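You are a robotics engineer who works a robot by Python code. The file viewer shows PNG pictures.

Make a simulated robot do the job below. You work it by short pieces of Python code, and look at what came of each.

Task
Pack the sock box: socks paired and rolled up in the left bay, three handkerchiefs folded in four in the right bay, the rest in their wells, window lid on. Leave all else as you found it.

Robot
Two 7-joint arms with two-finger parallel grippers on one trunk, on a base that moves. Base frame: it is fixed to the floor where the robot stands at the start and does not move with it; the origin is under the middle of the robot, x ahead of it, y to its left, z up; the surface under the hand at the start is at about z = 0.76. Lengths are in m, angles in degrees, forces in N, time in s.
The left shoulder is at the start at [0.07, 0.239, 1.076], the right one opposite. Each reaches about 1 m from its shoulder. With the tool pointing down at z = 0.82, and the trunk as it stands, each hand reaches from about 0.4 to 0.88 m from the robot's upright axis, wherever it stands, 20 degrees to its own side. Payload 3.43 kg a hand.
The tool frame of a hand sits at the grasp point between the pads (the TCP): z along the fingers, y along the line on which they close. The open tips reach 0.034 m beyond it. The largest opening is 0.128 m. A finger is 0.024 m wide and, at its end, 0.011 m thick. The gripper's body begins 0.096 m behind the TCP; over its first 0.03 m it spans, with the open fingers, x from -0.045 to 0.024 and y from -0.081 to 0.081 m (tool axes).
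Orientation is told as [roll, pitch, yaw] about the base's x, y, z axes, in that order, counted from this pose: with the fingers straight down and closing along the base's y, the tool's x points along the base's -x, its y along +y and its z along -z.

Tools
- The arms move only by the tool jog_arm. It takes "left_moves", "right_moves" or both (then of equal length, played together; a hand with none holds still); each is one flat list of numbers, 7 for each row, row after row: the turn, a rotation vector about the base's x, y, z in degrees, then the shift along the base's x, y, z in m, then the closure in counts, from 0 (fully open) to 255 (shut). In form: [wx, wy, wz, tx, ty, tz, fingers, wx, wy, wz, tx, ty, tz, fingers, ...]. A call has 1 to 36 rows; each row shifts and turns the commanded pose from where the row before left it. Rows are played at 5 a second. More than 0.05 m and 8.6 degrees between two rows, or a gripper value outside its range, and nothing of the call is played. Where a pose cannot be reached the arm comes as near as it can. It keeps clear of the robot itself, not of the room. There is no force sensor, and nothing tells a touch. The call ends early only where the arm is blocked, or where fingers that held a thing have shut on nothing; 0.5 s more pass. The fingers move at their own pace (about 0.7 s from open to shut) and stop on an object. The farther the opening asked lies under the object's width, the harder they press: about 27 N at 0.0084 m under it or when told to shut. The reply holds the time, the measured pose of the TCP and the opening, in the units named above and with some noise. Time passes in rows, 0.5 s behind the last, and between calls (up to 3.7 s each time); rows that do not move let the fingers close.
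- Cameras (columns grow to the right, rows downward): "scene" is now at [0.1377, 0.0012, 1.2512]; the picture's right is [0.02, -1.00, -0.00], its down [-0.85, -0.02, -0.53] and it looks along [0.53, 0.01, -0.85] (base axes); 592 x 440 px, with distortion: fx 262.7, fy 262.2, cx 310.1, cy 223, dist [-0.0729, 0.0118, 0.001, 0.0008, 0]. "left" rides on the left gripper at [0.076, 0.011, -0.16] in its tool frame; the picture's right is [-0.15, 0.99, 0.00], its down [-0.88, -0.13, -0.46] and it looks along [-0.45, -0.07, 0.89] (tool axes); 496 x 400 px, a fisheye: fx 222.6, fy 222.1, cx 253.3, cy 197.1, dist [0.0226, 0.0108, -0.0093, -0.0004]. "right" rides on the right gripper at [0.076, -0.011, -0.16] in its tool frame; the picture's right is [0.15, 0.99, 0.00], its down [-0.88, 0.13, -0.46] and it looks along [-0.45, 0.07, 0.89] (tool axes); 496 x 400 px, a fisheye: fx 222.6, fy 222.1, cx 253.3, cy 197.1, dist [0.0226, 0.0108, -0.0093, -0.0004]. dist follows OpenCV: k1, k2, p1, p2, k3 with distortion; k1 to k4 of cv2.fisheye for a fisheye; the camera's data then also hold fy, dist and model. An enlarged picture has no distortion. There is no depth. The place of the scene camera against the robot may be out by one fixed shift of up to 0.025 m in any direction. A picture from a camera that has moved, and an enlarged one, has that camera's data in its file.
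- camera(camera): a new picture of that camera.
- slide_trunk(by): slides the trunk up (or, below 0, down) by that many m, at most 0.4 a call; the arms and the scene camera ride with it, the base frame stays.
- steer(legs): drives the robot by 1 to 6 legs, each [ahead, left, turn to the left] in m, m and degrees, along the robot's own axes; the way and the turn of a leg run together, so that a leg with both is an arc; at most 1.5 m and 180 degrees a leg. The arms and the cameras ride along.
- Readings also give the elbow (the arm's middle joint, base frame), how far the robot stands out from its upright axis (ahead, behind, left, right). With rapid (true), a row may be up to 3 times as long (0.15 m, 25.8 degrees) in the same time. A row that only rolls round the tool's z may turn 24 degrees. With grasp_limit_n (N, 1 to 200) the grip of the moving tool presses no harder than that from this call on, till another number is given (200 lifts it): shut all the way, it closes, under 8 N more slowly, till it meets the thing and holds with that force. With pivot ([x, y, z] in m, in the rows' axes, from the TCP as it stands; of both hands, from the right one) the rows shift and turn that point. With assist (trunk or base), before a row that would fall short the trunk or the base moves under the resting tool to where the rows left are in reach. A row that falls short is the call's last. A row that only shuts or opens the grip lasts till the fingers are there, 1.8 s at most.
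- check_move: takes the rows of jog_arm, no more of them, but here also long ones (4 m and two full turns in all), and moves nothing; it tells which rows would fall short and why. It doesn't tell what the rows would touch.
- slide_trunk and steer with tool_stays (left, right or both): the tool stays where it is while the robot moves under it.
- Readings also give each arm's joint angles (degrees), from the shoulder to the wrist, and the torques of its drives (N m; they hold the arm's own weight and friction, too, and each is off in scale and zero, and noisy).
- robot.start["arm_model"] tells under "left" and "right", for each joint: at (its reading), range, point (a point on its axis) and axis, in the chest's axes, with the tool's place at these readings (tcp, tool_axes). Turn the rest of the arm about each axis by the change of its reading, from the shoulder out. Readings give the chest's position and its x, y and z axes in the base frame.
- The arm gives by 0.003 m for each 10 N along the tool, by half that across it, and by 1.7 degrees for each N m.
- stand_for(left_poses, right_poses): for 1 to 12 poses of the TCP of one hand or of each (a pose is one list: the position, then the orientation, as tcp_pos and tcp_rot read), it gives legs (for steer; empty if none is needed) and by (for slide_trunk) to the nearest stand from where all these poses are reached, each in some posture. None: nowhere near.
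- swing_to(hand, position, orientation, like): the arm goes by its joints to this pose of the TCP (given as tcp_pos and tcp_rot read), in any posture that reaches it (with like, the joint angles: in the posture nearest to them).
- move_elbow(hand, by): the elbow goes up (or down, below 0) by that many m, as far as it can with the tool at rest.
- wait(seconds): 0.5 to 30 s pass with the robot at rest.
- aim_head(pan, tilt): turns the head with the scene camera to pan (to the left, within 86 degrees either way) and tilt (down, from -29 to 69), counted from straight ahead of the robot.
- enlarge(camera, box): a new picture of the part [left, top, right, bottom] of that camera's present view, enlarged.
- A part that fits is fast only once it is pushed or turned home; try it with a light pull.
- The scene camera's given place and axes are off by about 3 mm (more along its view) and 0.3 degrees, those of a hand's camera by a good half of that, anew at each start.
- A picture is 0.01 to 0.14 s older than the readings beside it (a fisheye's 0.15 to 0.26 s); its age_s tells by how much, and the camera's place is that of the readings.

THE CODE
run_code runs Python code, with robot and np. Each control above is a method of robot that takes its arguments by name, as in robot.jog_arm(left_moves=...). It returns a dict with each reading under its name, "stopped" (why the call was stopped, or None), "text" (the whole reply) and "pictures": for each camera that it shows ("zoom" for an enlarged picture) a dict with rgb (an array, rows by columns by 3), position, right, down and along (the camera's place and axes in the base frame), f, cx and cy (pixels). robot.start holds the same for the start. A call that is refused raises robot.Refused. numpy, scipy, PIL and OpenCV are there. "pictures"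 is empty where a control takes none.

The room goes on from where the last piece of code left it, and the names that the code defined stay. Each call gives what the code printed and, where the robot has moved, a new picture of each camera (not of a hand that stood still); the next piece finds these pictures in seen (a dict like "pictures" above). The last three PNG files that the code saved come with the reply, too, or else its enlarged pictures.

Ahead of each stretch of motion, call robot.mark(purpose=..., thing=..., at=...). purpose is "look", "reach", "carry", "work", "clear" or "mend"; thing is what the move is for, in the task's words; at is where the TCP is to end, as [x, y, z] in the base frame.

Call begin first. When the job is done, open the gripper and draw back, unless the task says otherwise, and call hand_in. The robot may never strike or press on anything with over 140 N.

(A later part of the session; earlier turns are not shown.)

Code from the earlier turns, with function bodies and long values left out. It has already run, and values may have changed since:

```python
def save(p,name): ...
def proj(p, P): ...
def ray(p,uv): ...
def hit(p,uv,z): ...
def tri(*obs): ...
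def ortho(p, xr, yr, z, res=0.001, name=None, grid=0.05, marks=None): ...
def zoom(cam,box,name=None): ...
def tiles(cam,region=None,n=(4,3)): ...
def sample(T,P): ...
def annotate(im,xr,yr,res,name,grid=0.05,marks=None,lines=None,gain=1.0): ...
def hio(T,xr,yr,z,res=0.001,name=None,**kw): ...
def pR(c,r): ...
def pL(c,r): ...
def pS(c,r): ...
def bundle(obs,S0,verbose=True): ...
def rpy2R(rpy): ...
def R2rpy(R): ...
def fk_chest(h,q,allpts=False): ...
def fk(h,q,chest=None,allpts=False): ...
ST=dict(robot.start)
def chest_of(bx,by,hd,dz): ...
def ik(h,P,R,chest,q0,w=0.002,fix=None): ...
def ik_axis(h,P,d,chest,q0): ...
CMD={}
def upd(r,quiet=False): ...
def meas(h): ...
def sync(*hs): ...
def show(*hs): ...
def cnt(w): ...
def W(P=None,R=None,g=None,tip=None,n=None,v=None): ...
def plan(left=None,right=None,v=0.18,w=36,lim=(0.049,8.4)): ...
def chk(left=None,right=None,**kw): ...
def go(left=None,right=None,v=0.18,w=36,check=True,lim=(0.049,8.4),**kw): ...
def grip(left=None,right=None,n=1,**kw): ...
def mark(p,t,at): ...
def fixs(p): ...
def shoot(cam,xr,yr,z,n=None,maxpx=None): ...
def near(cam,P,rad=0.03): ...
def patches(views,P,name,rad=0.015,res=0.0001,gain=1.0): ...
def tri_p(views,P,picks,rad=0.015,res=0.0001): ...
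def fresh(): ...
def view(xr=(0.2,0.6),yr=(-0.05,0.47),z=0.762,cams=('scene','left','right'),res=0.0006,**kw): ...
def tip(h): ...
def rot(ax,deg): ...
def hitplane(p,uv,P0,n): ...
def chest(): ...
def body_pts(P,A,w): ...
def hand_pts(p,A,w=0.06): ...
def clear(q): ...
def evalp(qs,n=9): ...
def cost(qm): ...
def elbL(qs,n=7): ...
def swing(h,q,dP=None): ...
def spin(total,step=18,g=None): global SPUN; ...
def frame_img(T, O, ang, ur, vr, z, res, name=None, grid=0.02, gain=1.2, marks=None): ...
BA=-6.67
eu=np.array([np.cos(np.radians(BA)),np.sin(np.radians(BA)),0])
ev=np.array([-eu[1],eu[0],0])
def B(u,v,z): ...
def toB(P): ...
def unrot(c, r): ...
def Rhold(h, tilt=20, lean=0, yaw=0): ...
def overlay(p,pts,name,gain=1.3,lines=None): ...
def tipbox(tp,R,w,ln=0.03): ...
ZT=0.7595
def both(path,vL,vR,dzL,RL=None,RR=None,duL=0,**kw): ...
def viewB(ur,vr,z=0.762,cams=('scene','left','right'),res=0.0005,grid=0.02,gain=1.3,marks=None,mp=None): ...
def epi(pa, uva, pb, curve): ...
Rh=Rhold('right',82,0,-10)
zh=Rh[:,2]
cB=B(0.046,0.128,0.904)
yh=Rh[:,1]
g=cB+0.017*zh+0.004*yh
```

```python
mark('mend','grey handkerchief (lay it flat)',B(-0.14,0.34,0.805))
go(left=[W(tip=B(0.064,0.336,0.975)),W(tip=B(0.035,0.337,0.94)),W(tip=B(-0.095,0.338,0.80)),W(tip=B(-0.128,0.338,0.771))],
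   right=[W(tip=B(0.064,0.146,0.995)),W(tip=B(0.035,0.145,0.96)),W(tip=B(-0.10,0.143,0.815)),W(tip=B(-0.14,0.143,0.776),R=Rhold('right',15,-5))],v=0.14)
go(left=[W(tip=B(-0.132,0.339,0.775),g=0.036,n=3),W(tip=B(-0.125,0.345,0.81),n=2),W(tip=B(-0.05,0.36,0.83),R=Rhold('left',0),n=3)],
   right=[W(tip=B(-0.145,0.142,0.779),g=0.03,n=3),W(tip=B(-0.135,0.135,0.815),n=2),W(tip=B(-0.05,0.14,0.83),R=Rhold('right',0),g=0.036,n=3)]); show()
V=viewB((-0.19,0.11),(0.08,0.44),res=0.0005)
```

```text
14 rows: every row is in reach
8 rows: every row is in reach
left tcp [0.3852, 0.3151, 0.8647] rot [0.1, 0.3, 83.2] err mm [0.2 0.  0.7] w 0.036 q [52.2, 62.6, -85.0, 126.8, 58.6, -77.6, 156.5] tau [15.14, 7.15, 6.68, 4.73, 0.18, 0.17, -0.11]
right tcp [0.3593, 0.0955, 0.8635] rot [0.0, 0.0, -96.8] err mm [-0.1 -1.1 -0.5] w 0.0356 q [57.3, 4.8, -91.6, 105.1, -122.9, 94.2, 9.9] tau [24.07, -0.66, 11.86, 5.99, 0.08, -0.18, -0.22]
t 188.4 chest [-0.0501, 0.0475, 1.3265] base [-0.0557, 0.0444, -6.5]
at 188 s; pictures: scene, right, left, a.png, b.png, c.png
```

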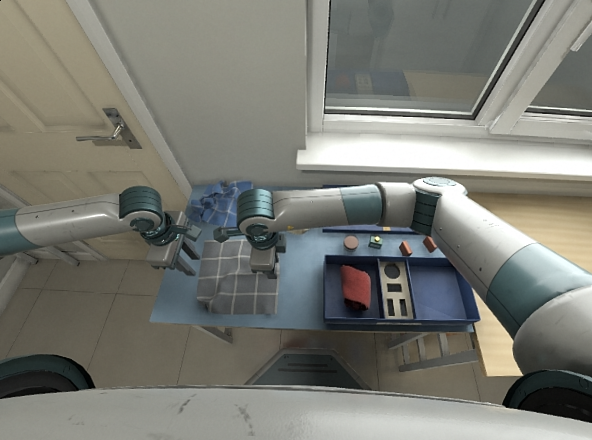

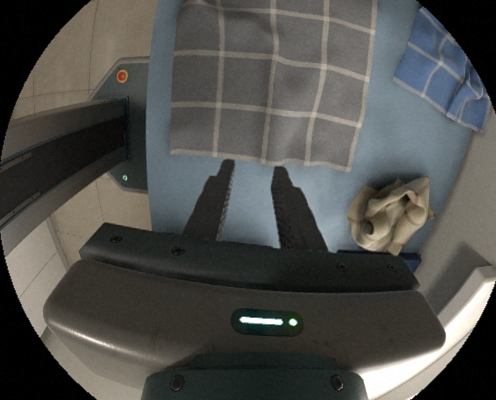

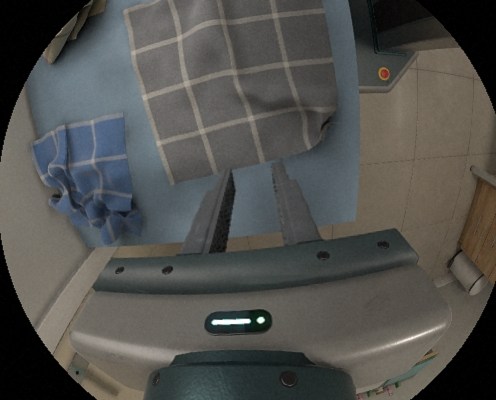

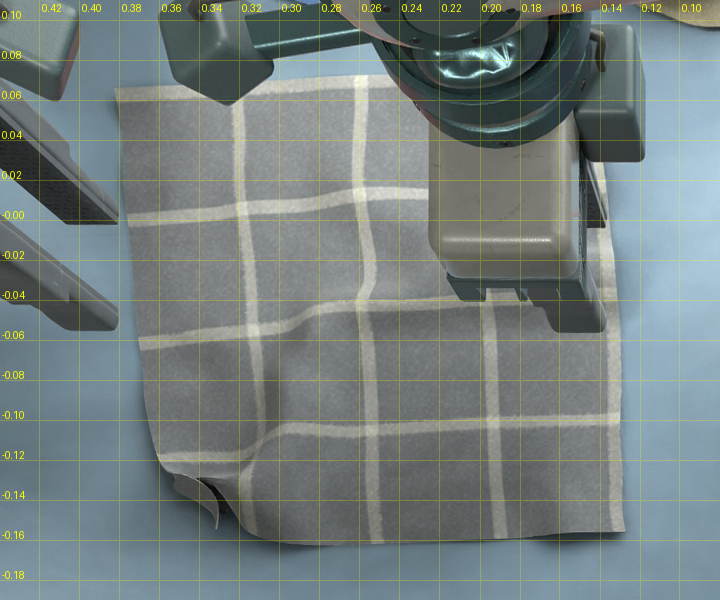

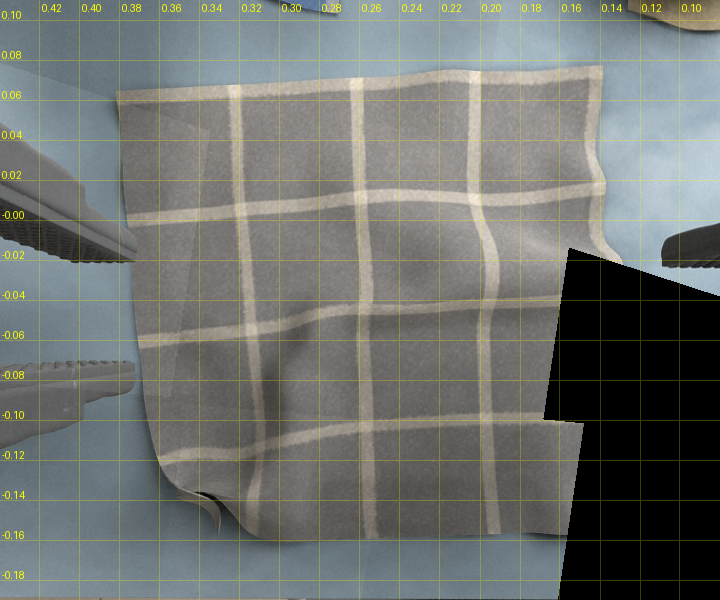

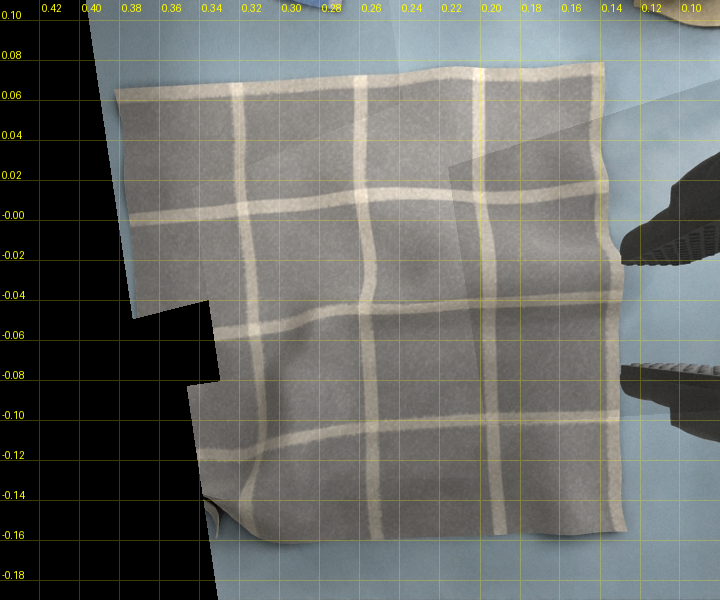

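```python
za=fixs(zoom('scene',[192,288,232,320],'a.png')); zb=zoom('left',[290,90,355,160],'b.png')
```

```text
at 188 s; pictures: a.png, b.png
```

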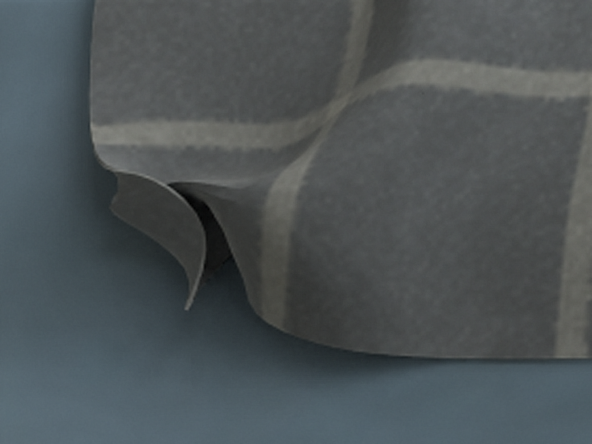

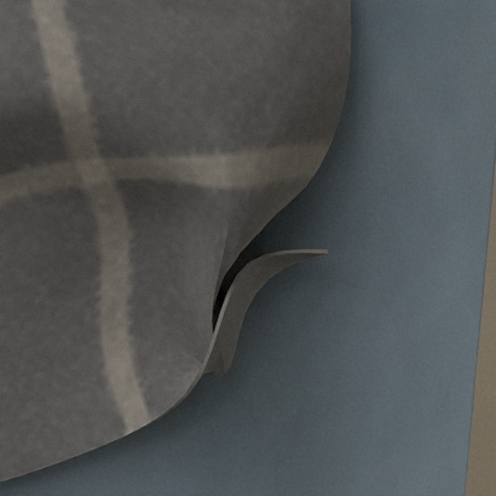

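```python
gl=B(-0.056,0.352,0.758); gr=B(-0.036,0.151,0.758)
mark('reach','grey handkerchief (middle line)',gl+[0,0,0.034])
go(left=[W(tip=gl+[0,0,0.02],R=Rhold('left',0,0,5),g=0.036),W(tip=gl,n=3)],right=[W(tip=gr+[0,0,0.02],R=Rhold('right',0,0,2),g=0.036),W(tip=gr,n=3)]); show()
zoom('left',[190,110,310,230],'a.png'); zoom('right',[195,110,315,230],'b.png')
mark('work','grey handkerchief (first fold)',B(0.03,0.35,0.93))
grip(left=0,right=0); show()
zoom('scene',[185,230,305,325],'c.png');
```

```text
5 rows: every row is in reach
left tcp [0.378, 0.3075, 0.7952] rot [-0.1, 0.1, 88.3] err mm [-0.1 -0.3  3.2] w 0.036 q [45.0, 58.6, -86.0, 120.1, 51.2, -72.8, 161.5] tau [12.49, 6.98, 4.6, 3.21, 0.2, 0.25, -0.06]
right tcp [0.3746, 0.1054, 0.7946] rot [0.0, -0.1, -94.7] err mm [ 0.  -0.5  2.6] w 0.0356 q [53.9, 2.9, -95.3, 94.2, -126.6, 86.6, 2.5] tau [20.83, -1.33, 8.75, 5.14, 0.26, -0.52, -0.22]
t 189.7 chest [-0.0514, 0.0468, 1.3269] base [-0.0557, 0.0444, -6.5]
left tcp [0.3785, 0.3076, 0.7952] rot [0.0, 0.2, 88.3] err mm [ 0.4 -0.2  3.2] w 0.002 q [45.0, 58.6, -85.9, 120.0, 51.5, -72.7, 161.3] tau [12.42, 8.01, 4.3, 2.96, 0.21, 0.24, -0.11]
right tcp [0.3743, 0.106, 0.7947] rot [0.0, -0.2, -94.6] err mm [-0.3  0.1  2.7] w 0.002 q [54.0, 2.9, -95.3, 94.3, -126.6, 86.6, 2.5] tau [21.36, -0.02, 8.51, 5.02, 0.11, 0.03, -0.22]
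t 191.1 chest [-0.0514, 0.047, 1.3265] base [-0.0557, 0.0444, -6.5]
at 191 s; pictures: scene, right, left, a.png, b.png, c.png
```

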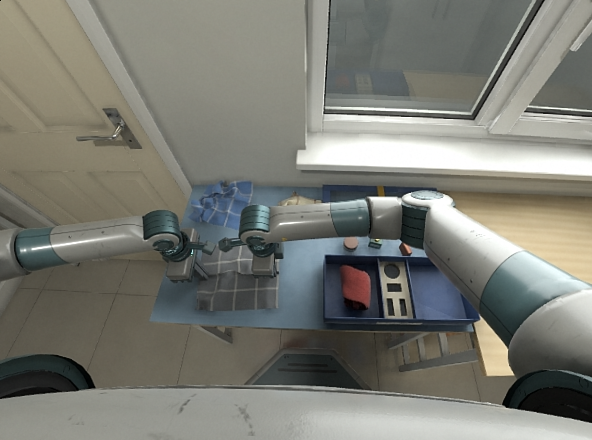

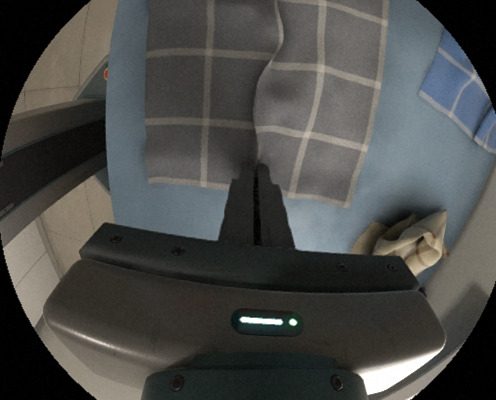

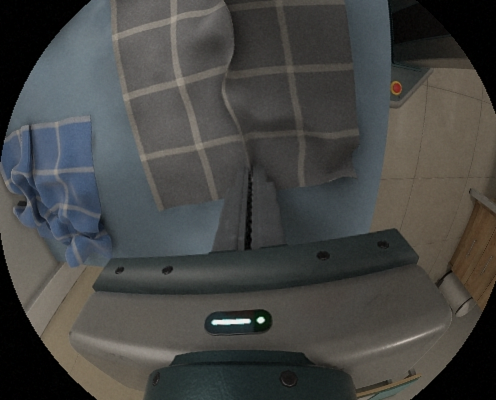

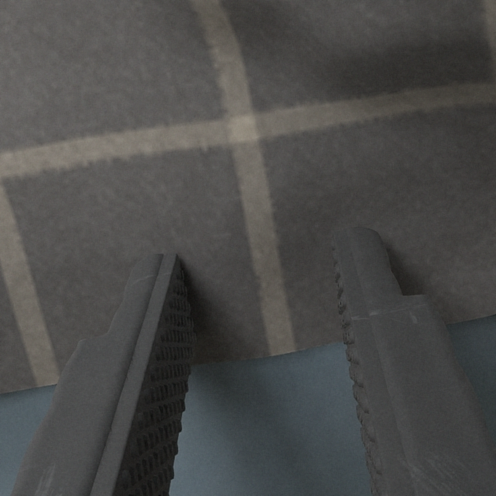

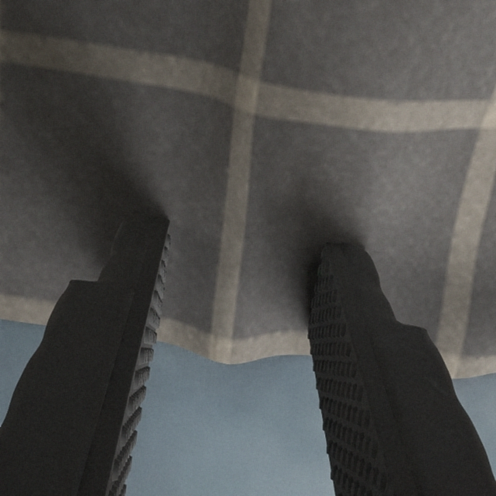

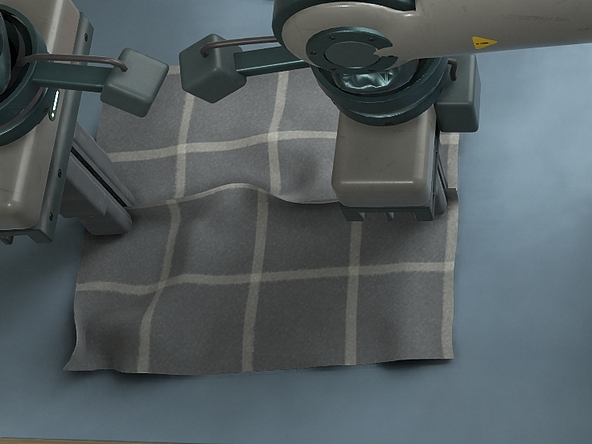

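```python
RL=Rhold('left',6); RR=Rhold('right',6)
go(left=[W(tip=B(-0.056,0.353,0.81),R=Rhold('left',3,0,3)),W(tip=B(-0.075,0.348,0.885),R=RL)],
   right=[W(tip=B(-0.042,0.149,0.81),R=Rhold('right',3,0,1)),W(tip=B(-0.075,0.1435,0.885),R=RR)],v=0.11); show()
zoom('scene',[175,230,305,325],'a.png'); zoom('left',[170,0,340,200],'b.png'); zoom('right',[170,0,340,200],'c.png');
```

```text
7 rows: every row is in reach
left tcp [0.36, 0.3098, 0.9192] rot [0.3, 6.2, 83.3] err mm [0.9 0.2 0.4] w 0.002 q [53.4, 68.3, -80.8, 134.5, 65.6, -76.2, 156.2] tau [15.08, 7.39, 6.8, 4.25, 0.31, 0.26, -0.2]
right tcp [0.3342, 0.0983, 0.9182] rot [0.2, 5.6, -96.9] err mm [-0.4 -1.1 -0.6] w 0.002 q [58.9, 6.8, -88.2, 115.8, -121.1, 95.6, 15.7] tau [24.64, -0.85, 12.24, 5.71, 0.14, -0.22, -0.18]
t 193.1 chest [-0.0502, 0.0475, 1.3267] base [-0.0557, 0.0444, -6.5]
at 194 s; pictures: scene, right, left, a.png, b.png, c.png
```

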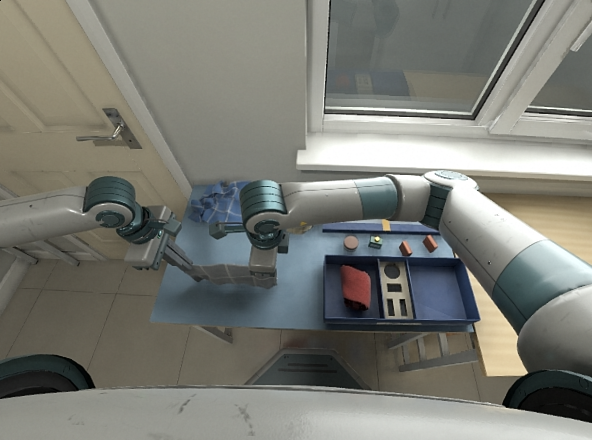

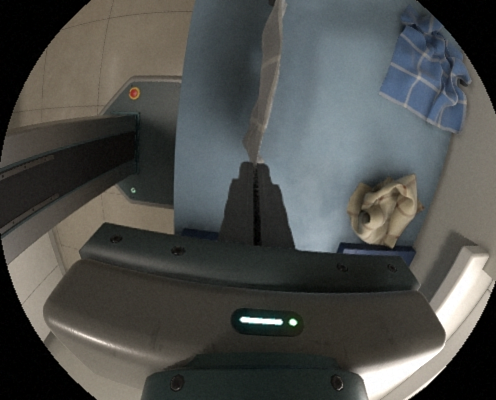

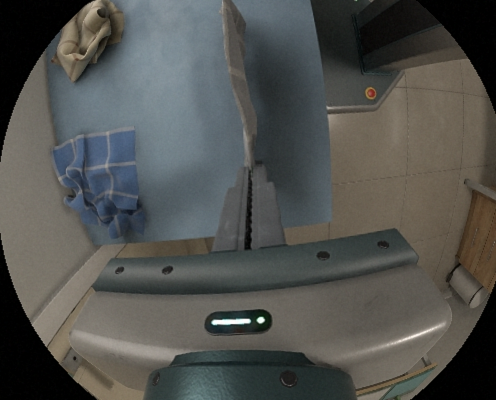

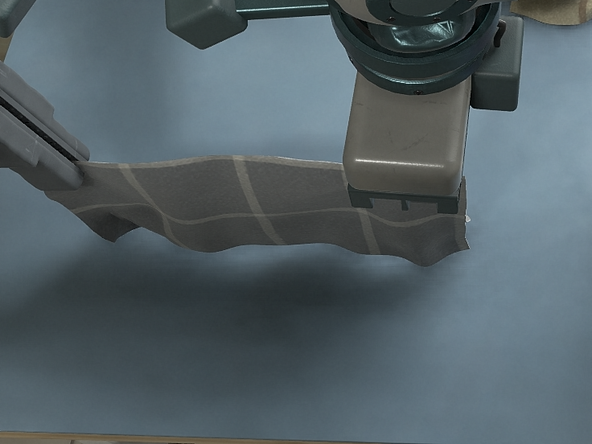

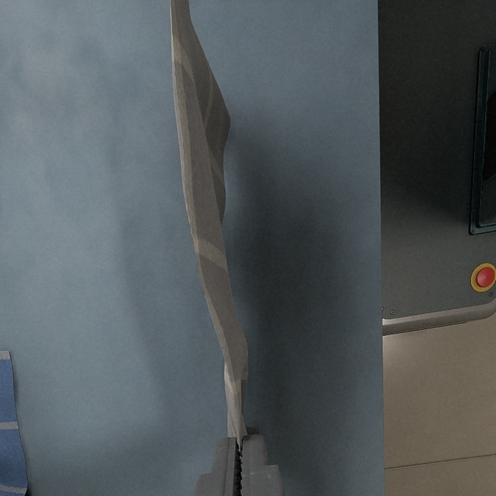

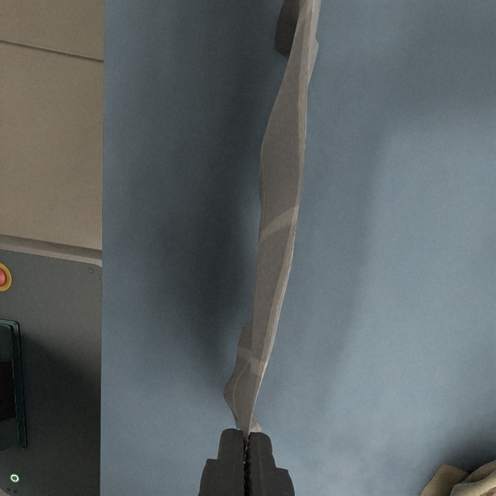

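```python
def lay(vl,vr,u0,sgn=1,lean=32,L=0.104,zt=ZT):
    pts=[(u0,zt+L+0.006,0),(u0+sgn*0.022,zt+L-0.014,4),(u0+sgn*0.095,zt+0.030,22),(u0+sgn*0.122,zt+0.013,lean)]
    return [W(tip=B(u,vl,z),R=Rhold('left',6,sgn*l)) for u,z,l in pts],[W(tip=B(u,vr,z),R=Rhold('right',6,sgn*l)) for u,z,l in pts]
l,r=lay(0.348,0.1435,-0.08)
go(left=l,right=r,v=0.12); show()
zoom('scene',[175,215,305,310],'a.png')
mark('clear','grey handkerchief',B(0.06,0.37,0.88))
def rel(h,d=0.03): 
    t=tip(h); z=CMD[h][1][:,2]; return [W(tip=t+[0,0,0.002],g=0.02,n=2),W(tip=t-d*z+[0,0,0.002],n=2)]
go(left=rel('left')+[W(tip=B(0.06,0.39,0.86),R=Rhold('left',8,15))],right=rel('right')+[W(tip=B(0.03,0.16,0.85),R=Rhold('right',0,10,30),g=0.04)]); show()
V=viewB((-0.13,0.07),(0.08,0.40),res=0.0004,cams=('scene','left','right'))
```

```text
10 rows: every row is in reach
left tcp [0.4931, 0.294, 0.8021] rot [31.9, 5.3, 86.6] err mm [-0.   0.1  0.9] w 0.002 q [57.1, 39.5, -83.9, 72.6, 92.5, -91.4, 123.0] tau [24.64, 3.86, 6.75, 2.67, 0.48, -0.14, -0.14]
right tcp [0.4678, 0.0827, 0.8008] rot [-32.0, 5.3, -100.1] err mm [-0.8 -1.  -0.4] w 0.002 q [56.5, -3.2, -81.3, 51.1, -93.2, 90.4, -35.8] tau [31.03, -1.5, 9.13, 5.6, 0.49, 0.25, -0.22]
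t 197.0 chest [-0.049, 0.0469, 1.3264] base [-0.0557, 0.0444, -6.5]
10 rows: every row is in reach
left tcp [0.5077, 0.3362, 0.8923] rot [15.4, 7.8, 85.7] err mm [ 0.8  0.4 -0.2] w 0.02 q [61.5, 54.7, -80.0, 94.5, 88.4, -84.6, 128.9] tau [21.62, 4.64, 7.85, 2.42, 0.59, 0.05, -0.04]
right tcp [0.4455, 0.1091, 0.8836] rot [-10.1, 0.2, -66.6] err mm [-1.1 -0.4  0.1] w 0.0396 q [65.6, -1.7, -90.5, 81.9, -106.0, 92.5, -35.5] tau [29.72, -0.69, 12.97, 5.19, 0.27, 0.27, -0.17]
t 200.6 chest [-0.0489, 0.0477, 1.3262] base [-0.0557, 0.0444, -6.5]
at 201 s; pictures: scene, right, left, a.png, b.png, c.png
```

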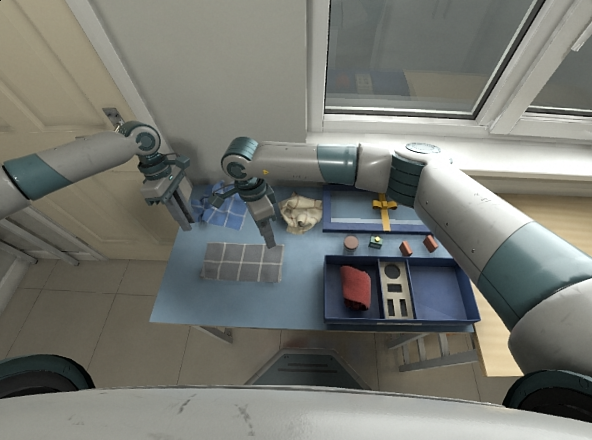

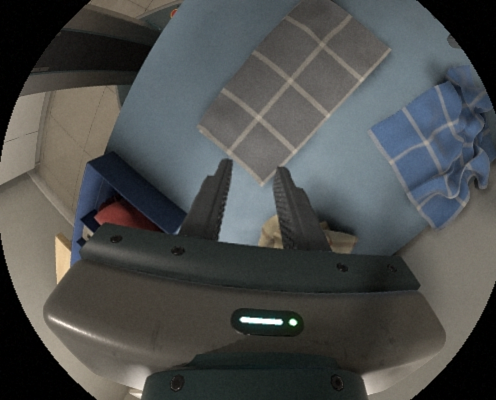

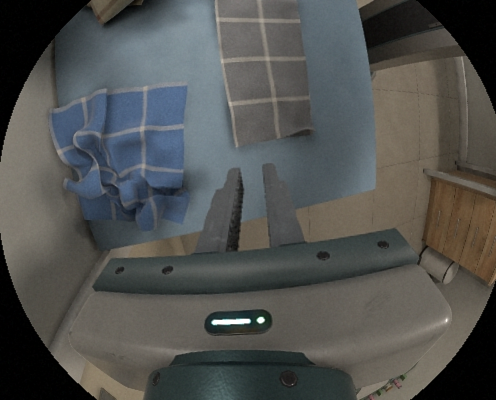

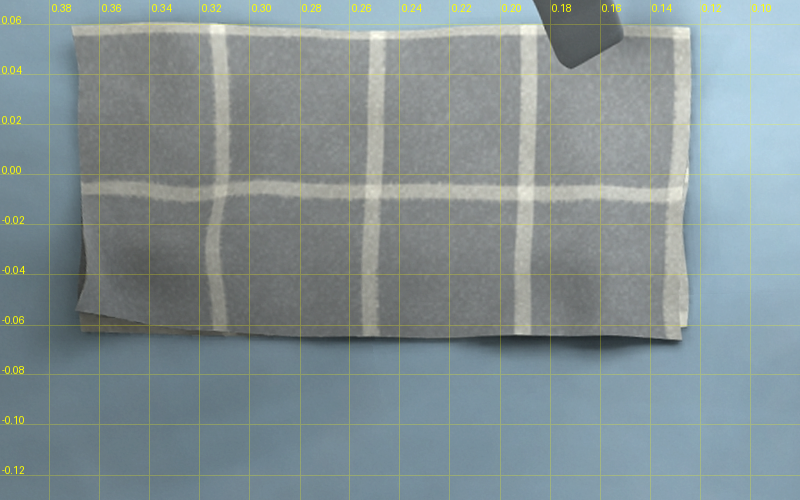

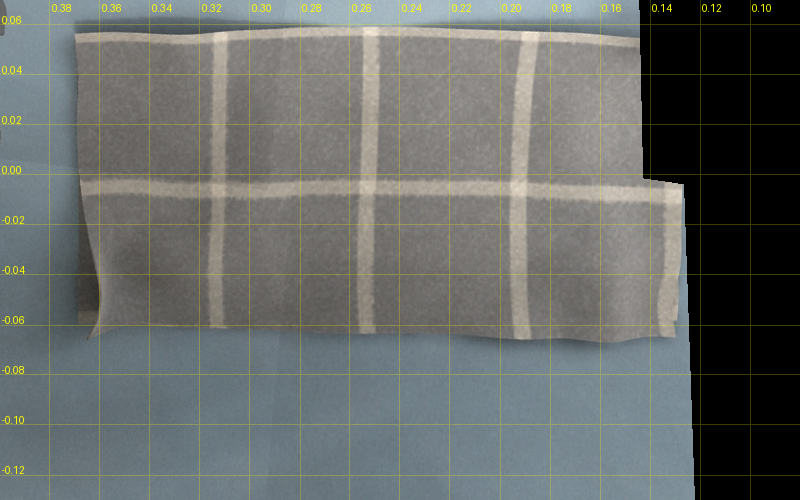

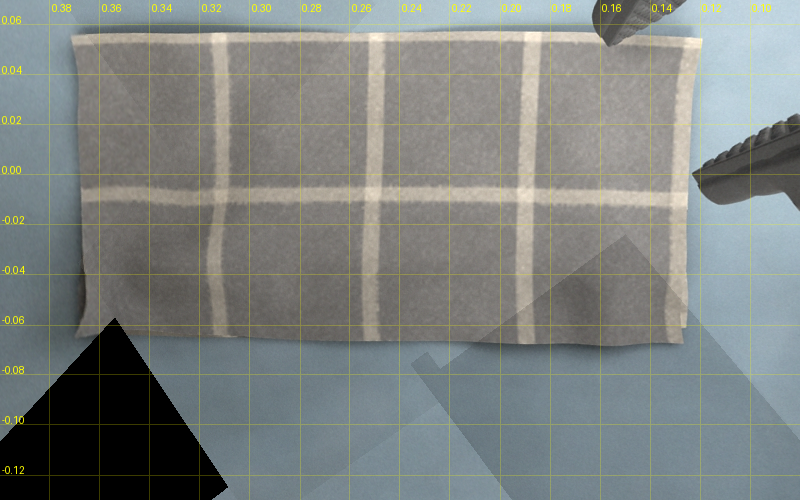

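```python
g=B(-0.006,0.2472,0.759); Rq=rpy2R([0,0,BA-1])
mark('reach','grey handkerchief (cross line)',g+[0,0,0.034])
go(right=[W(tip=g+[0,0,0.03],R=Rq,g=0.042),W(tip=g,n=3)],left=[W(tip=B(0.09,0.43,0.88),R=Rhold('left',12,5)),W(n=3)],w=42); show('right')
mark('work','grey handkerchief (second fold)',g+[0,0,0.17])
grip(right=0); show('right')
zoom('right',[130,60,380,240],'a.png')
go(right=[W(tip=g+[0,0,0.135])],v=0.11)
zoom('left',[190,0,350,160],'b.png'); zoom('right',[170,60,340,230],'c.png');
```

```text
11 rows: every row is in reach
right tcp [0.415, 0.1979, 0.795] rot [-0.1, 0.1, -7.6] err mm [-0.6 -0.   2. ] w 0.0396 q [61.9, -11.5, -103.4, 74.7, -115.4, 76.6, -86.3] tau [23.42, -2.59, 9.92, 4.04, 0.19, -0.2, -0.24]
t 203.4 chest [-0.0499, 0.0481, 1.3261] base [-0.0557, 0.0444, -6.5]
right tcp [0.4147, 0.198, 0.795] rot [0.0, 0.0, -7.4] err mm [-0.9  0.1  2. ] w 0.0022 q [61.9, -11.4, -103.5, 75.0, -115.5, 76.5, -86.3] tau [23.57, -1.68, 9.22, 4.05, 0.19, 0.4, -0.2]
t 208.6 chest [-0.0497, 0.0484, 1.326] base [-0.0557, 0.0444, -6.5]
7 rows: every row is in reach
at 211 s; pictures: scene, right, left, a.png, b.png, c.png
```

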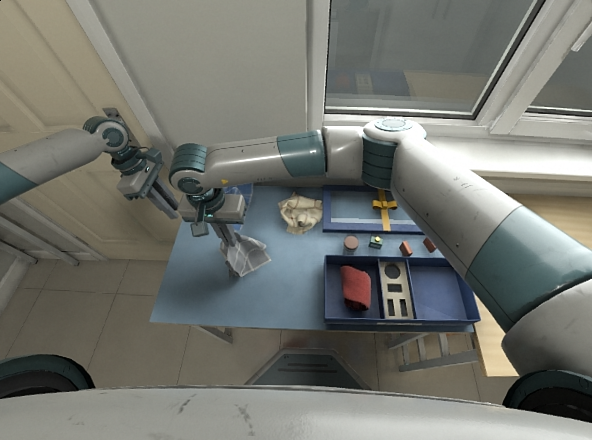

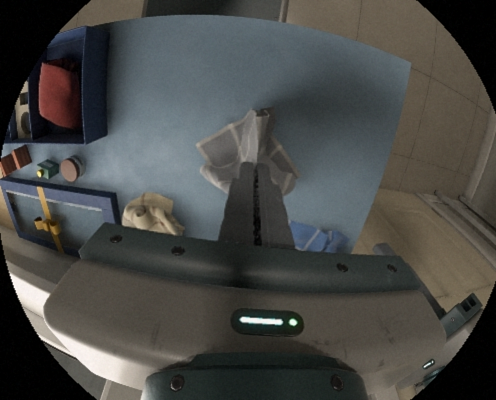

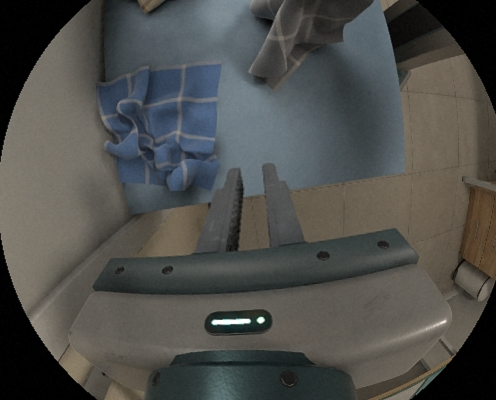

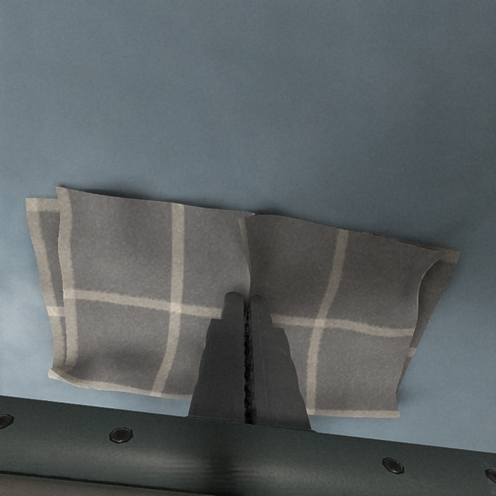

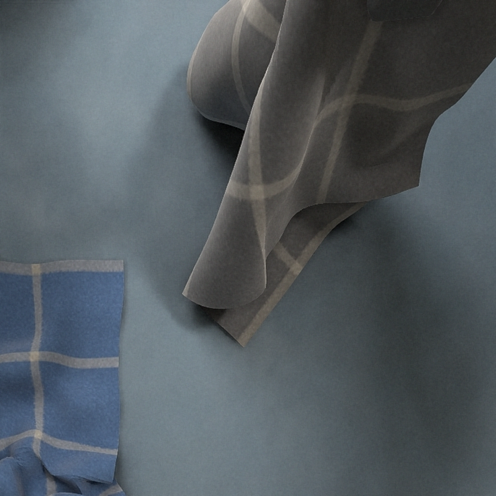

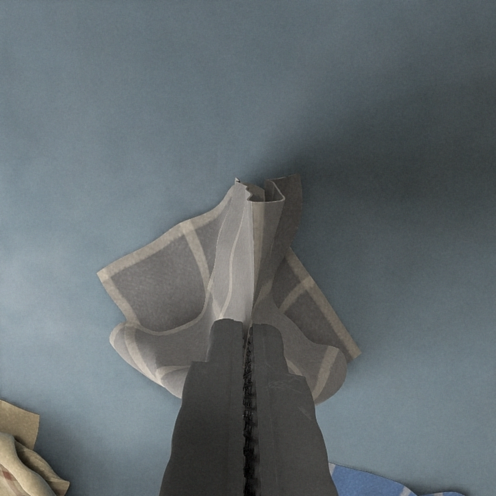

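```python
mark('mend','grey handkerchief (fold came open)',B(0.06,0.235,0.83))
go(right=[W(tip=B(0.04,0.24,0.885)),W(tip=B(0.075,0.235,0.815))],v=0.12)
go(right=[W(tip=B(0.078,0.233,0.815),g=0.036,n=2),W(tip=B(0.06,0.20,0.87),R=Rhold('right',0,0,60),n=3),W(tip=B(0.0,0.13,0.86),R=Rhold('right',5,0,20))],w=42); show()
V=viewB((-0.13,0.15),(0.08,0.40),res=0.0004)
```

```text
6 rows: every row is in reach
11 rows: every row is in reach
left tcp [0.5364, 0.3751, 0.913] rot [5.4, 11.8, 84.4] err mm [ 0.6  0.1 -0.1] w 0.02 q [60.5, 61.1, -76.2, 95.6, 87.7, -77.1, 121.8] tau [20.2, 6.54, 8.82, 2.1, 0.4, 0.19, -0.12]
right tcp [0.4073, 0.077, 0.8944] rot [0.2, 5.1, -76.7] err mm [-1.3 -0.9  0.5] w 0.0362 q [62.3, 9.4, -88.8, 103.9, -116.3, 88.1, -16.2] tau [26.47, 0.33, 13.14, 5.55, 0.14, -0.15, -0.16]
t 215.7 chest [-0.0494, 0.0472, 1.3263] base [-0.0557, 0.0444, -6.5]
at 216 s; pictures: scene, right, a.png, b.png, c.png
```

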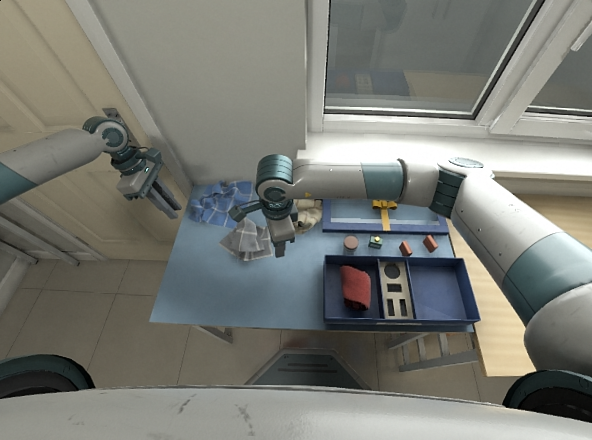

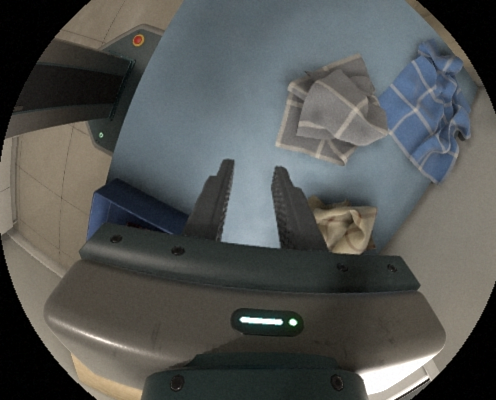

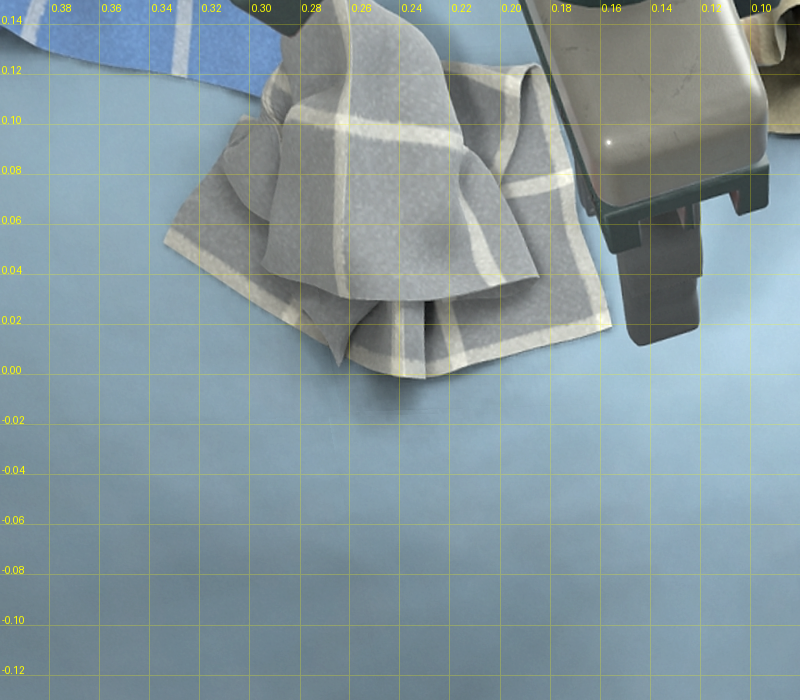

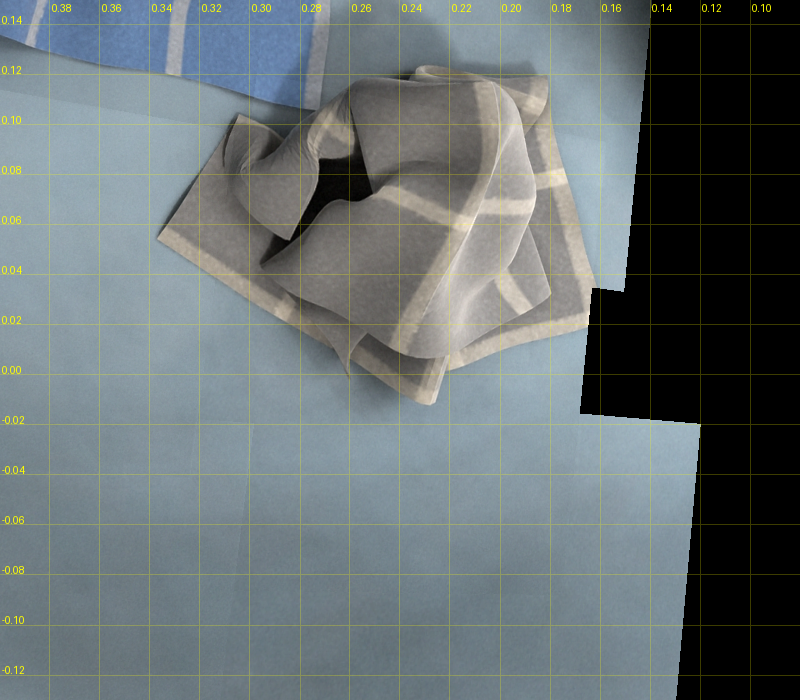

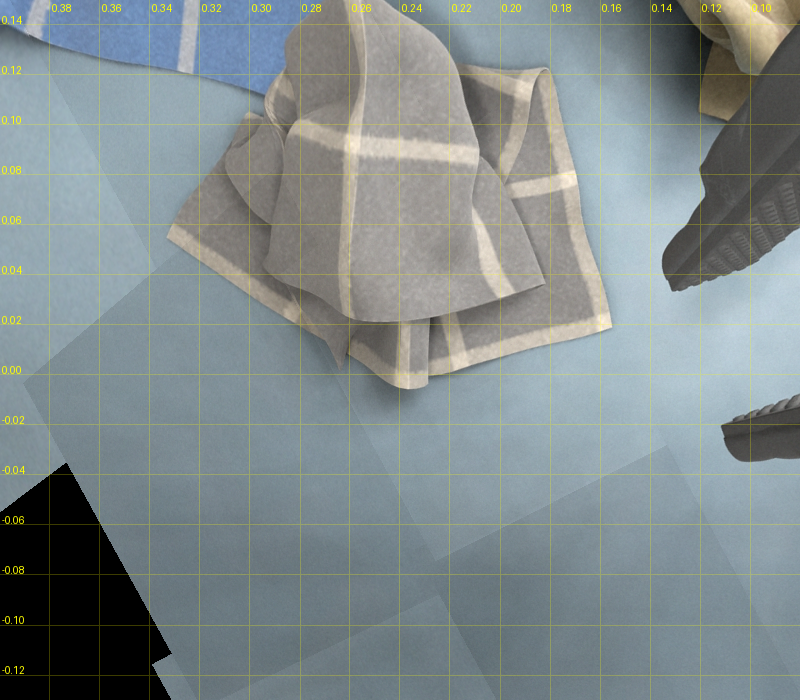

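```python
g=B(0.0428,0.167,0.758); Rg=Rhold('right',0,0,15)
go(right=[W(tip=g+[0,0,0.035],R=Rg,g=0.036),W(tip=g,n=3)]); show('right')
zoom('right',[195,110,315,230],'a.png')
grip(right=0); show('right')
go(right=[W(tip=g+[0,0,0.03]-0.015*ev-0.01*eu,n=3)])
zoom('right',[195,90,335,230],'b.png'); zoom('left',[170,0,320,130],'c.png');
```

```text
6 rows: every row is in reach
right tcp [0.4536, 0.1123, 0.7947] rot [-0.1, 0.0, -81.8] err mm [-1.1 -0.3  2.7] w 0.036 q [57.9, -0.3, -93.7, 80.4, -121.5, 81.8, -20.7] tau [24.39, -1.2, 9.82, 4.86, 0.09, -0.48, -0.2]
t 217.2 chest [-0.0497, 0.0478, 1.3264] base [-0.0557, 0.0444, -6.5]
right tcp [0.454, 0.1124, 0.7947] rot [0.2, 0.2, -81.7] err mm [-0.7 -0.2  2.7] w 0.0 q [57.2, -0.1, -92.8, 80.6, -122.5, 82.2, -21.0] tau [23.04, -0.59, 8.99, 5.4, 0.26, 0.23, -0.17]
t 218.6 chest [-0.0496, 0.0479, 1.3267] base [-0.0557, 0.0444, -6.5]
3 rows: every row is in reach
at 220 s; pictures: scene, right, a.png, b.png, c.png
```

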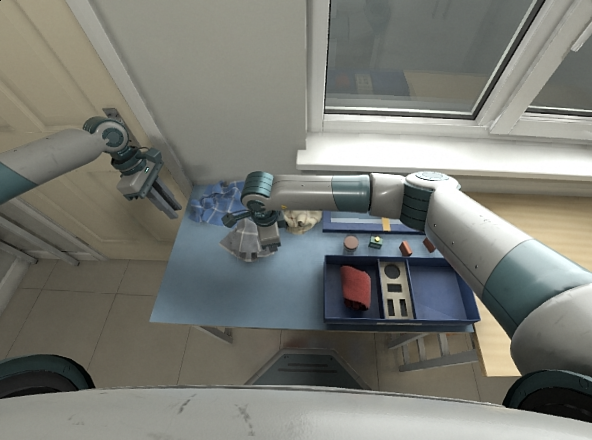

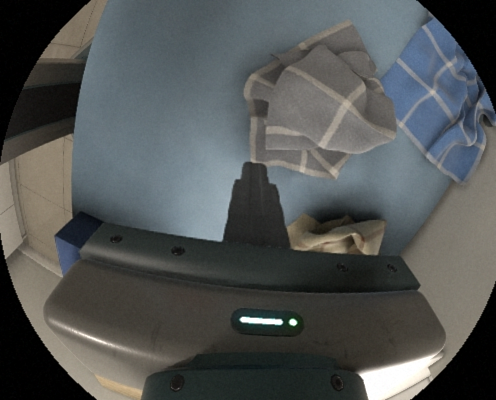

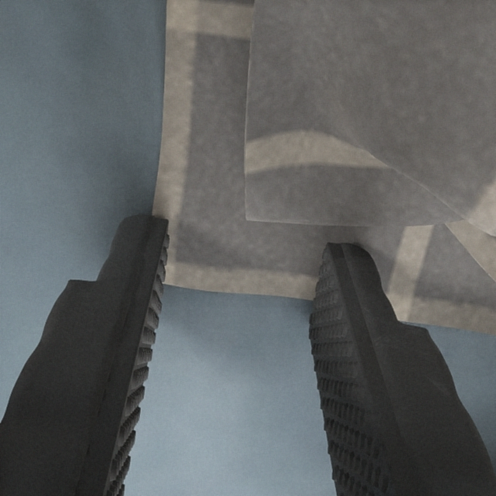

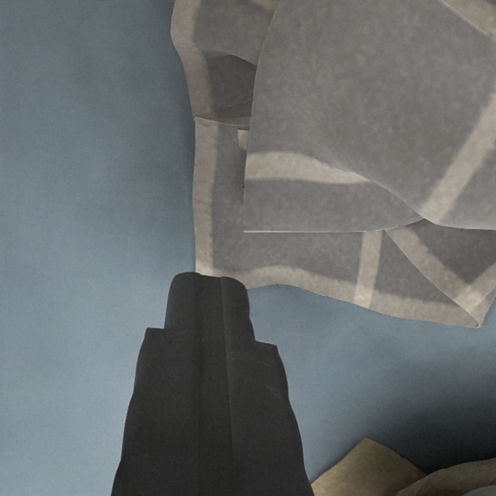

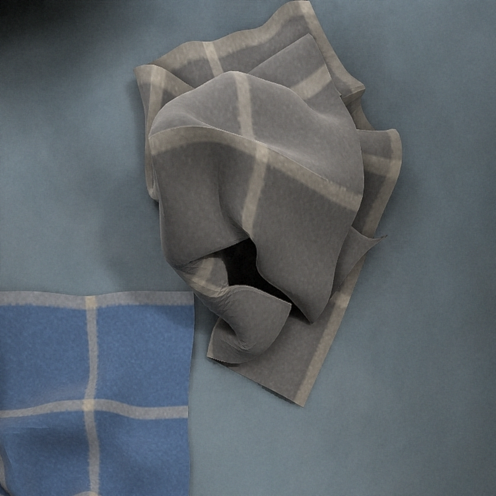

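```python
V=viewB((-0.04,0.14),(0.12,0.36),z=0.761,res=0.0003,cams=('right','left'),grid=0.01)
```

```text
at 220 s; pictures: a.png, b.png
```

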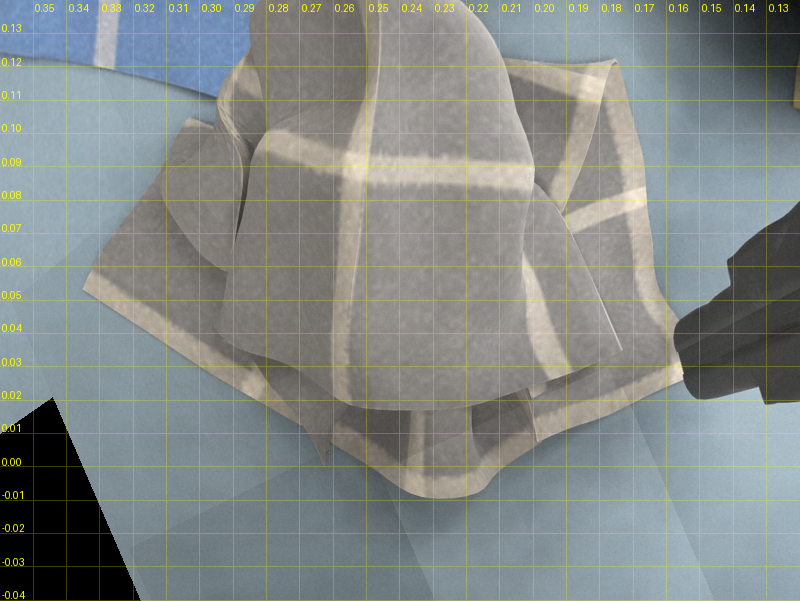

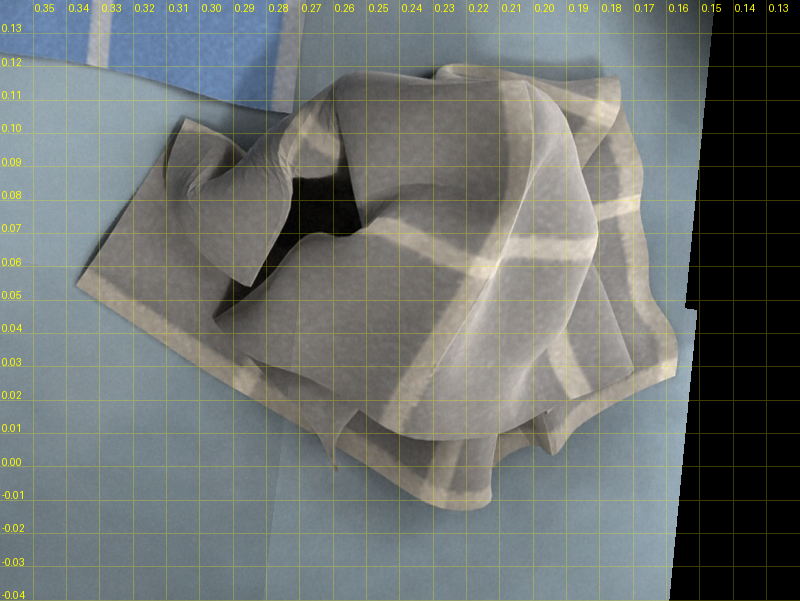

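```python
g=B(0.0565,0.164,0.758); Rg=Rhold('right',0,0,15)
go(right=[W(tip=g+[0,0,0.028],g=0.036,n=3),W(tip=g,n=3)]); show('right')
zoom('right',[195,110,315,230],'a.png'); zoom('left',[210,0,300,70],'b.png');
```

```text
6 rows: every row is in reach
right tcp [0.4668, 0.1075, 0.7947] rot [0.0, 0.0, -81.8] err mm [-1.2 -0.5  2.7] w 0.0358 q [57.9, -0.2, -92.7, 78.3, -121.3, 81.6, -23.0] tau [24.25, -1.24, 9.29, 4.72, 0.09, -0.4, -0.25]
t 221.4 chest [-0.0499, 0.0476, 1.3268] base [-0.0557, 0.0444, -6.5]
at 221 s; pictures: scene, right, a.png, b.png
```

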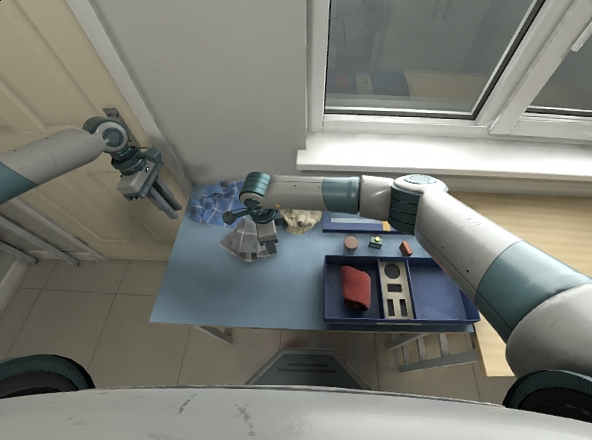

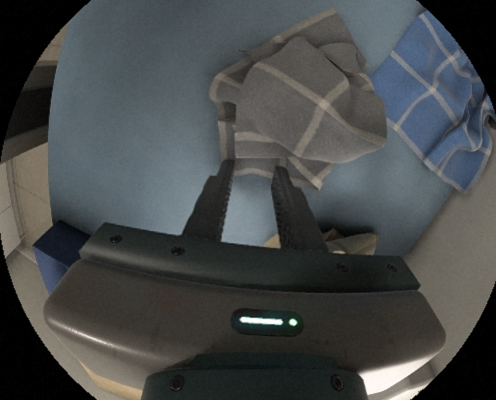

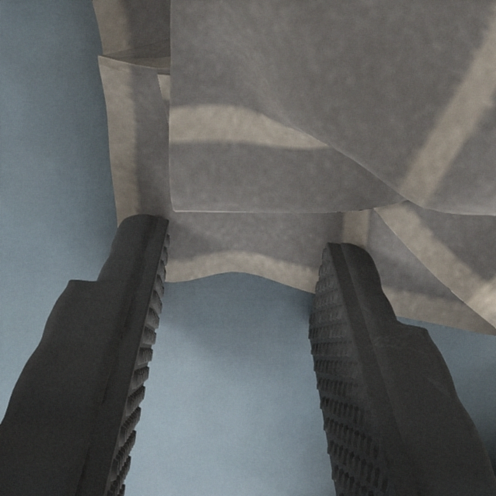

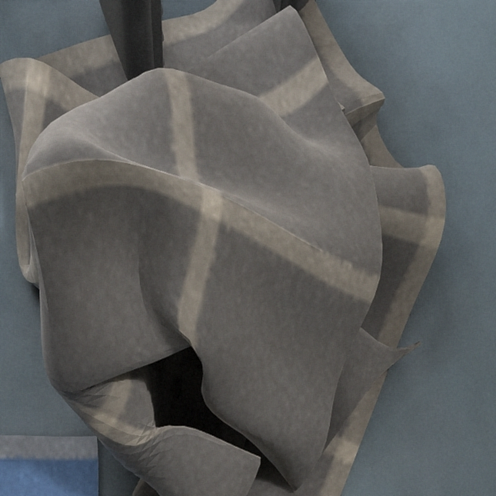

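```python
grip(right=0); show('right')
zoom('right',[195,110,315,230],'a.png')
if ST['right_gripper_width']>0.001:
    go(right=[W(tip=g+[0,0,0.035]-0.03*ev-0.02*eu,n=3)]); show('right')
zoom('right',[195,40,385,230],'b.png'); zoom('left',[170,0,320,130],'c.png');
```

```text
right tcp [0.4669, 0.1081, 0.7948] rot [-0.1, 0.1, -81.7] err mm [-1.1  0.1  2.8] w 0.002 q [57.9, -0.3, -92.6, 78.2, -121.2, 81.5, -23.2] tau [25.15, -1.07, 9.92, 4.71, 0.07, -0.28, -0.21]
t 222.5 chest [-0.0499, 0.0477, 1.3267] base [-0.0557, 0.0444, -6.5]
3 rows: every row is in reach
right tcp [0.4443, 0.0796, 0.8275] rot [-0.1, 0.0, -81.7] err mm [-0.3 -1.   0.5] w 0.0018 q [59.6, 5.0, -92.1, 89.8, -120.5, 85.4, -18.2] tau [28.01, -0.39, 12.63, 6.02, 0.19, 0.08, -0.23]
t 223.7 chest [-0.0492, 0.0478, 1.3266] base [-0.0557, 0.0444, -6.5]
at 224 s; pictures: scene, right, a.png, b.png, c.png
```

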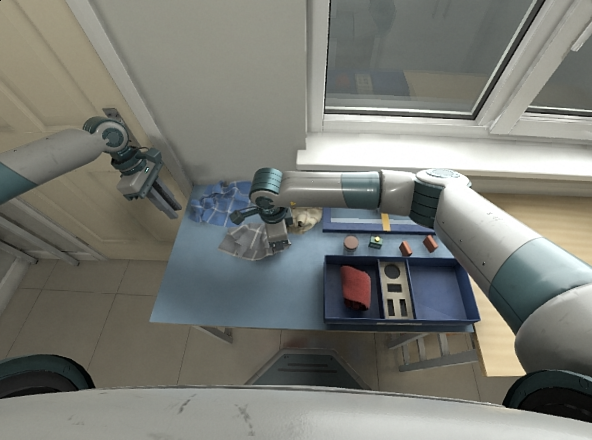

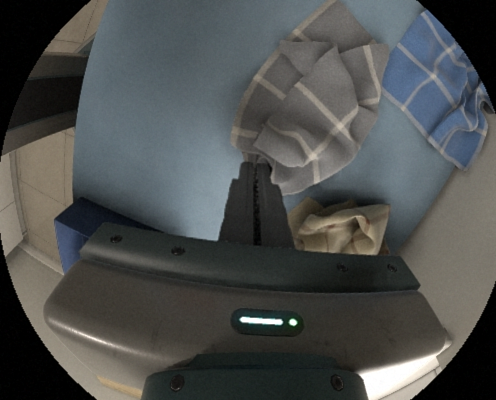

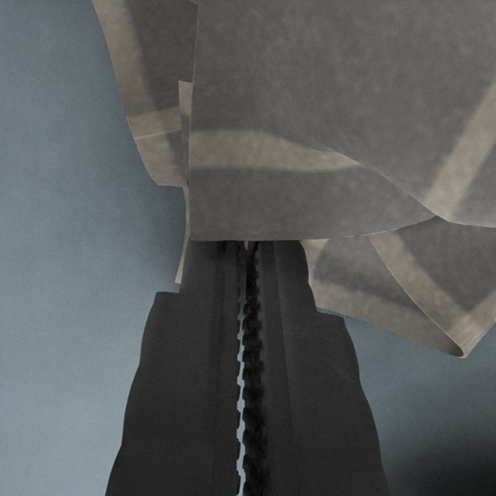

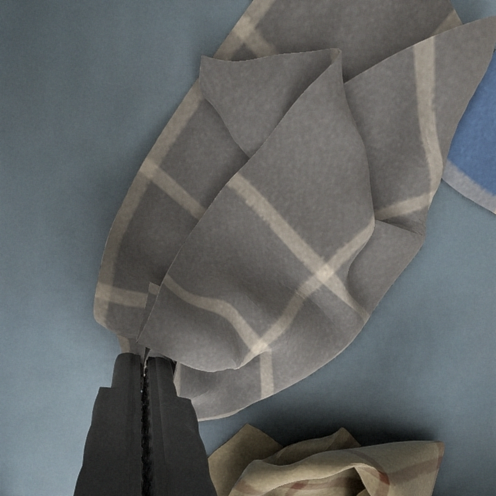

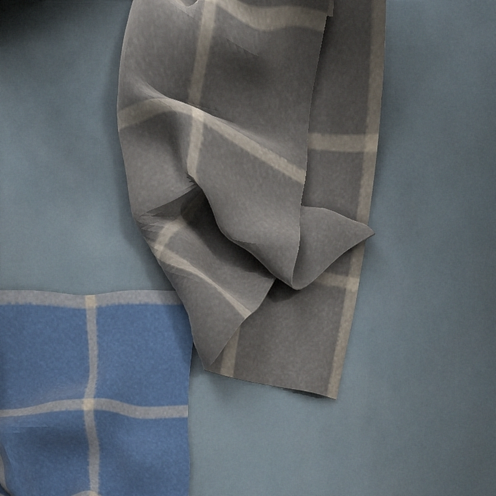

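```python
V=viewB((0.0,0.14),(0.22,0.38),z=0.761,res=0.00025,cams=('left','right','scene'),grid=0.01)
```

```text
at 224 s; pictures: a.png, b.png, c.png
```

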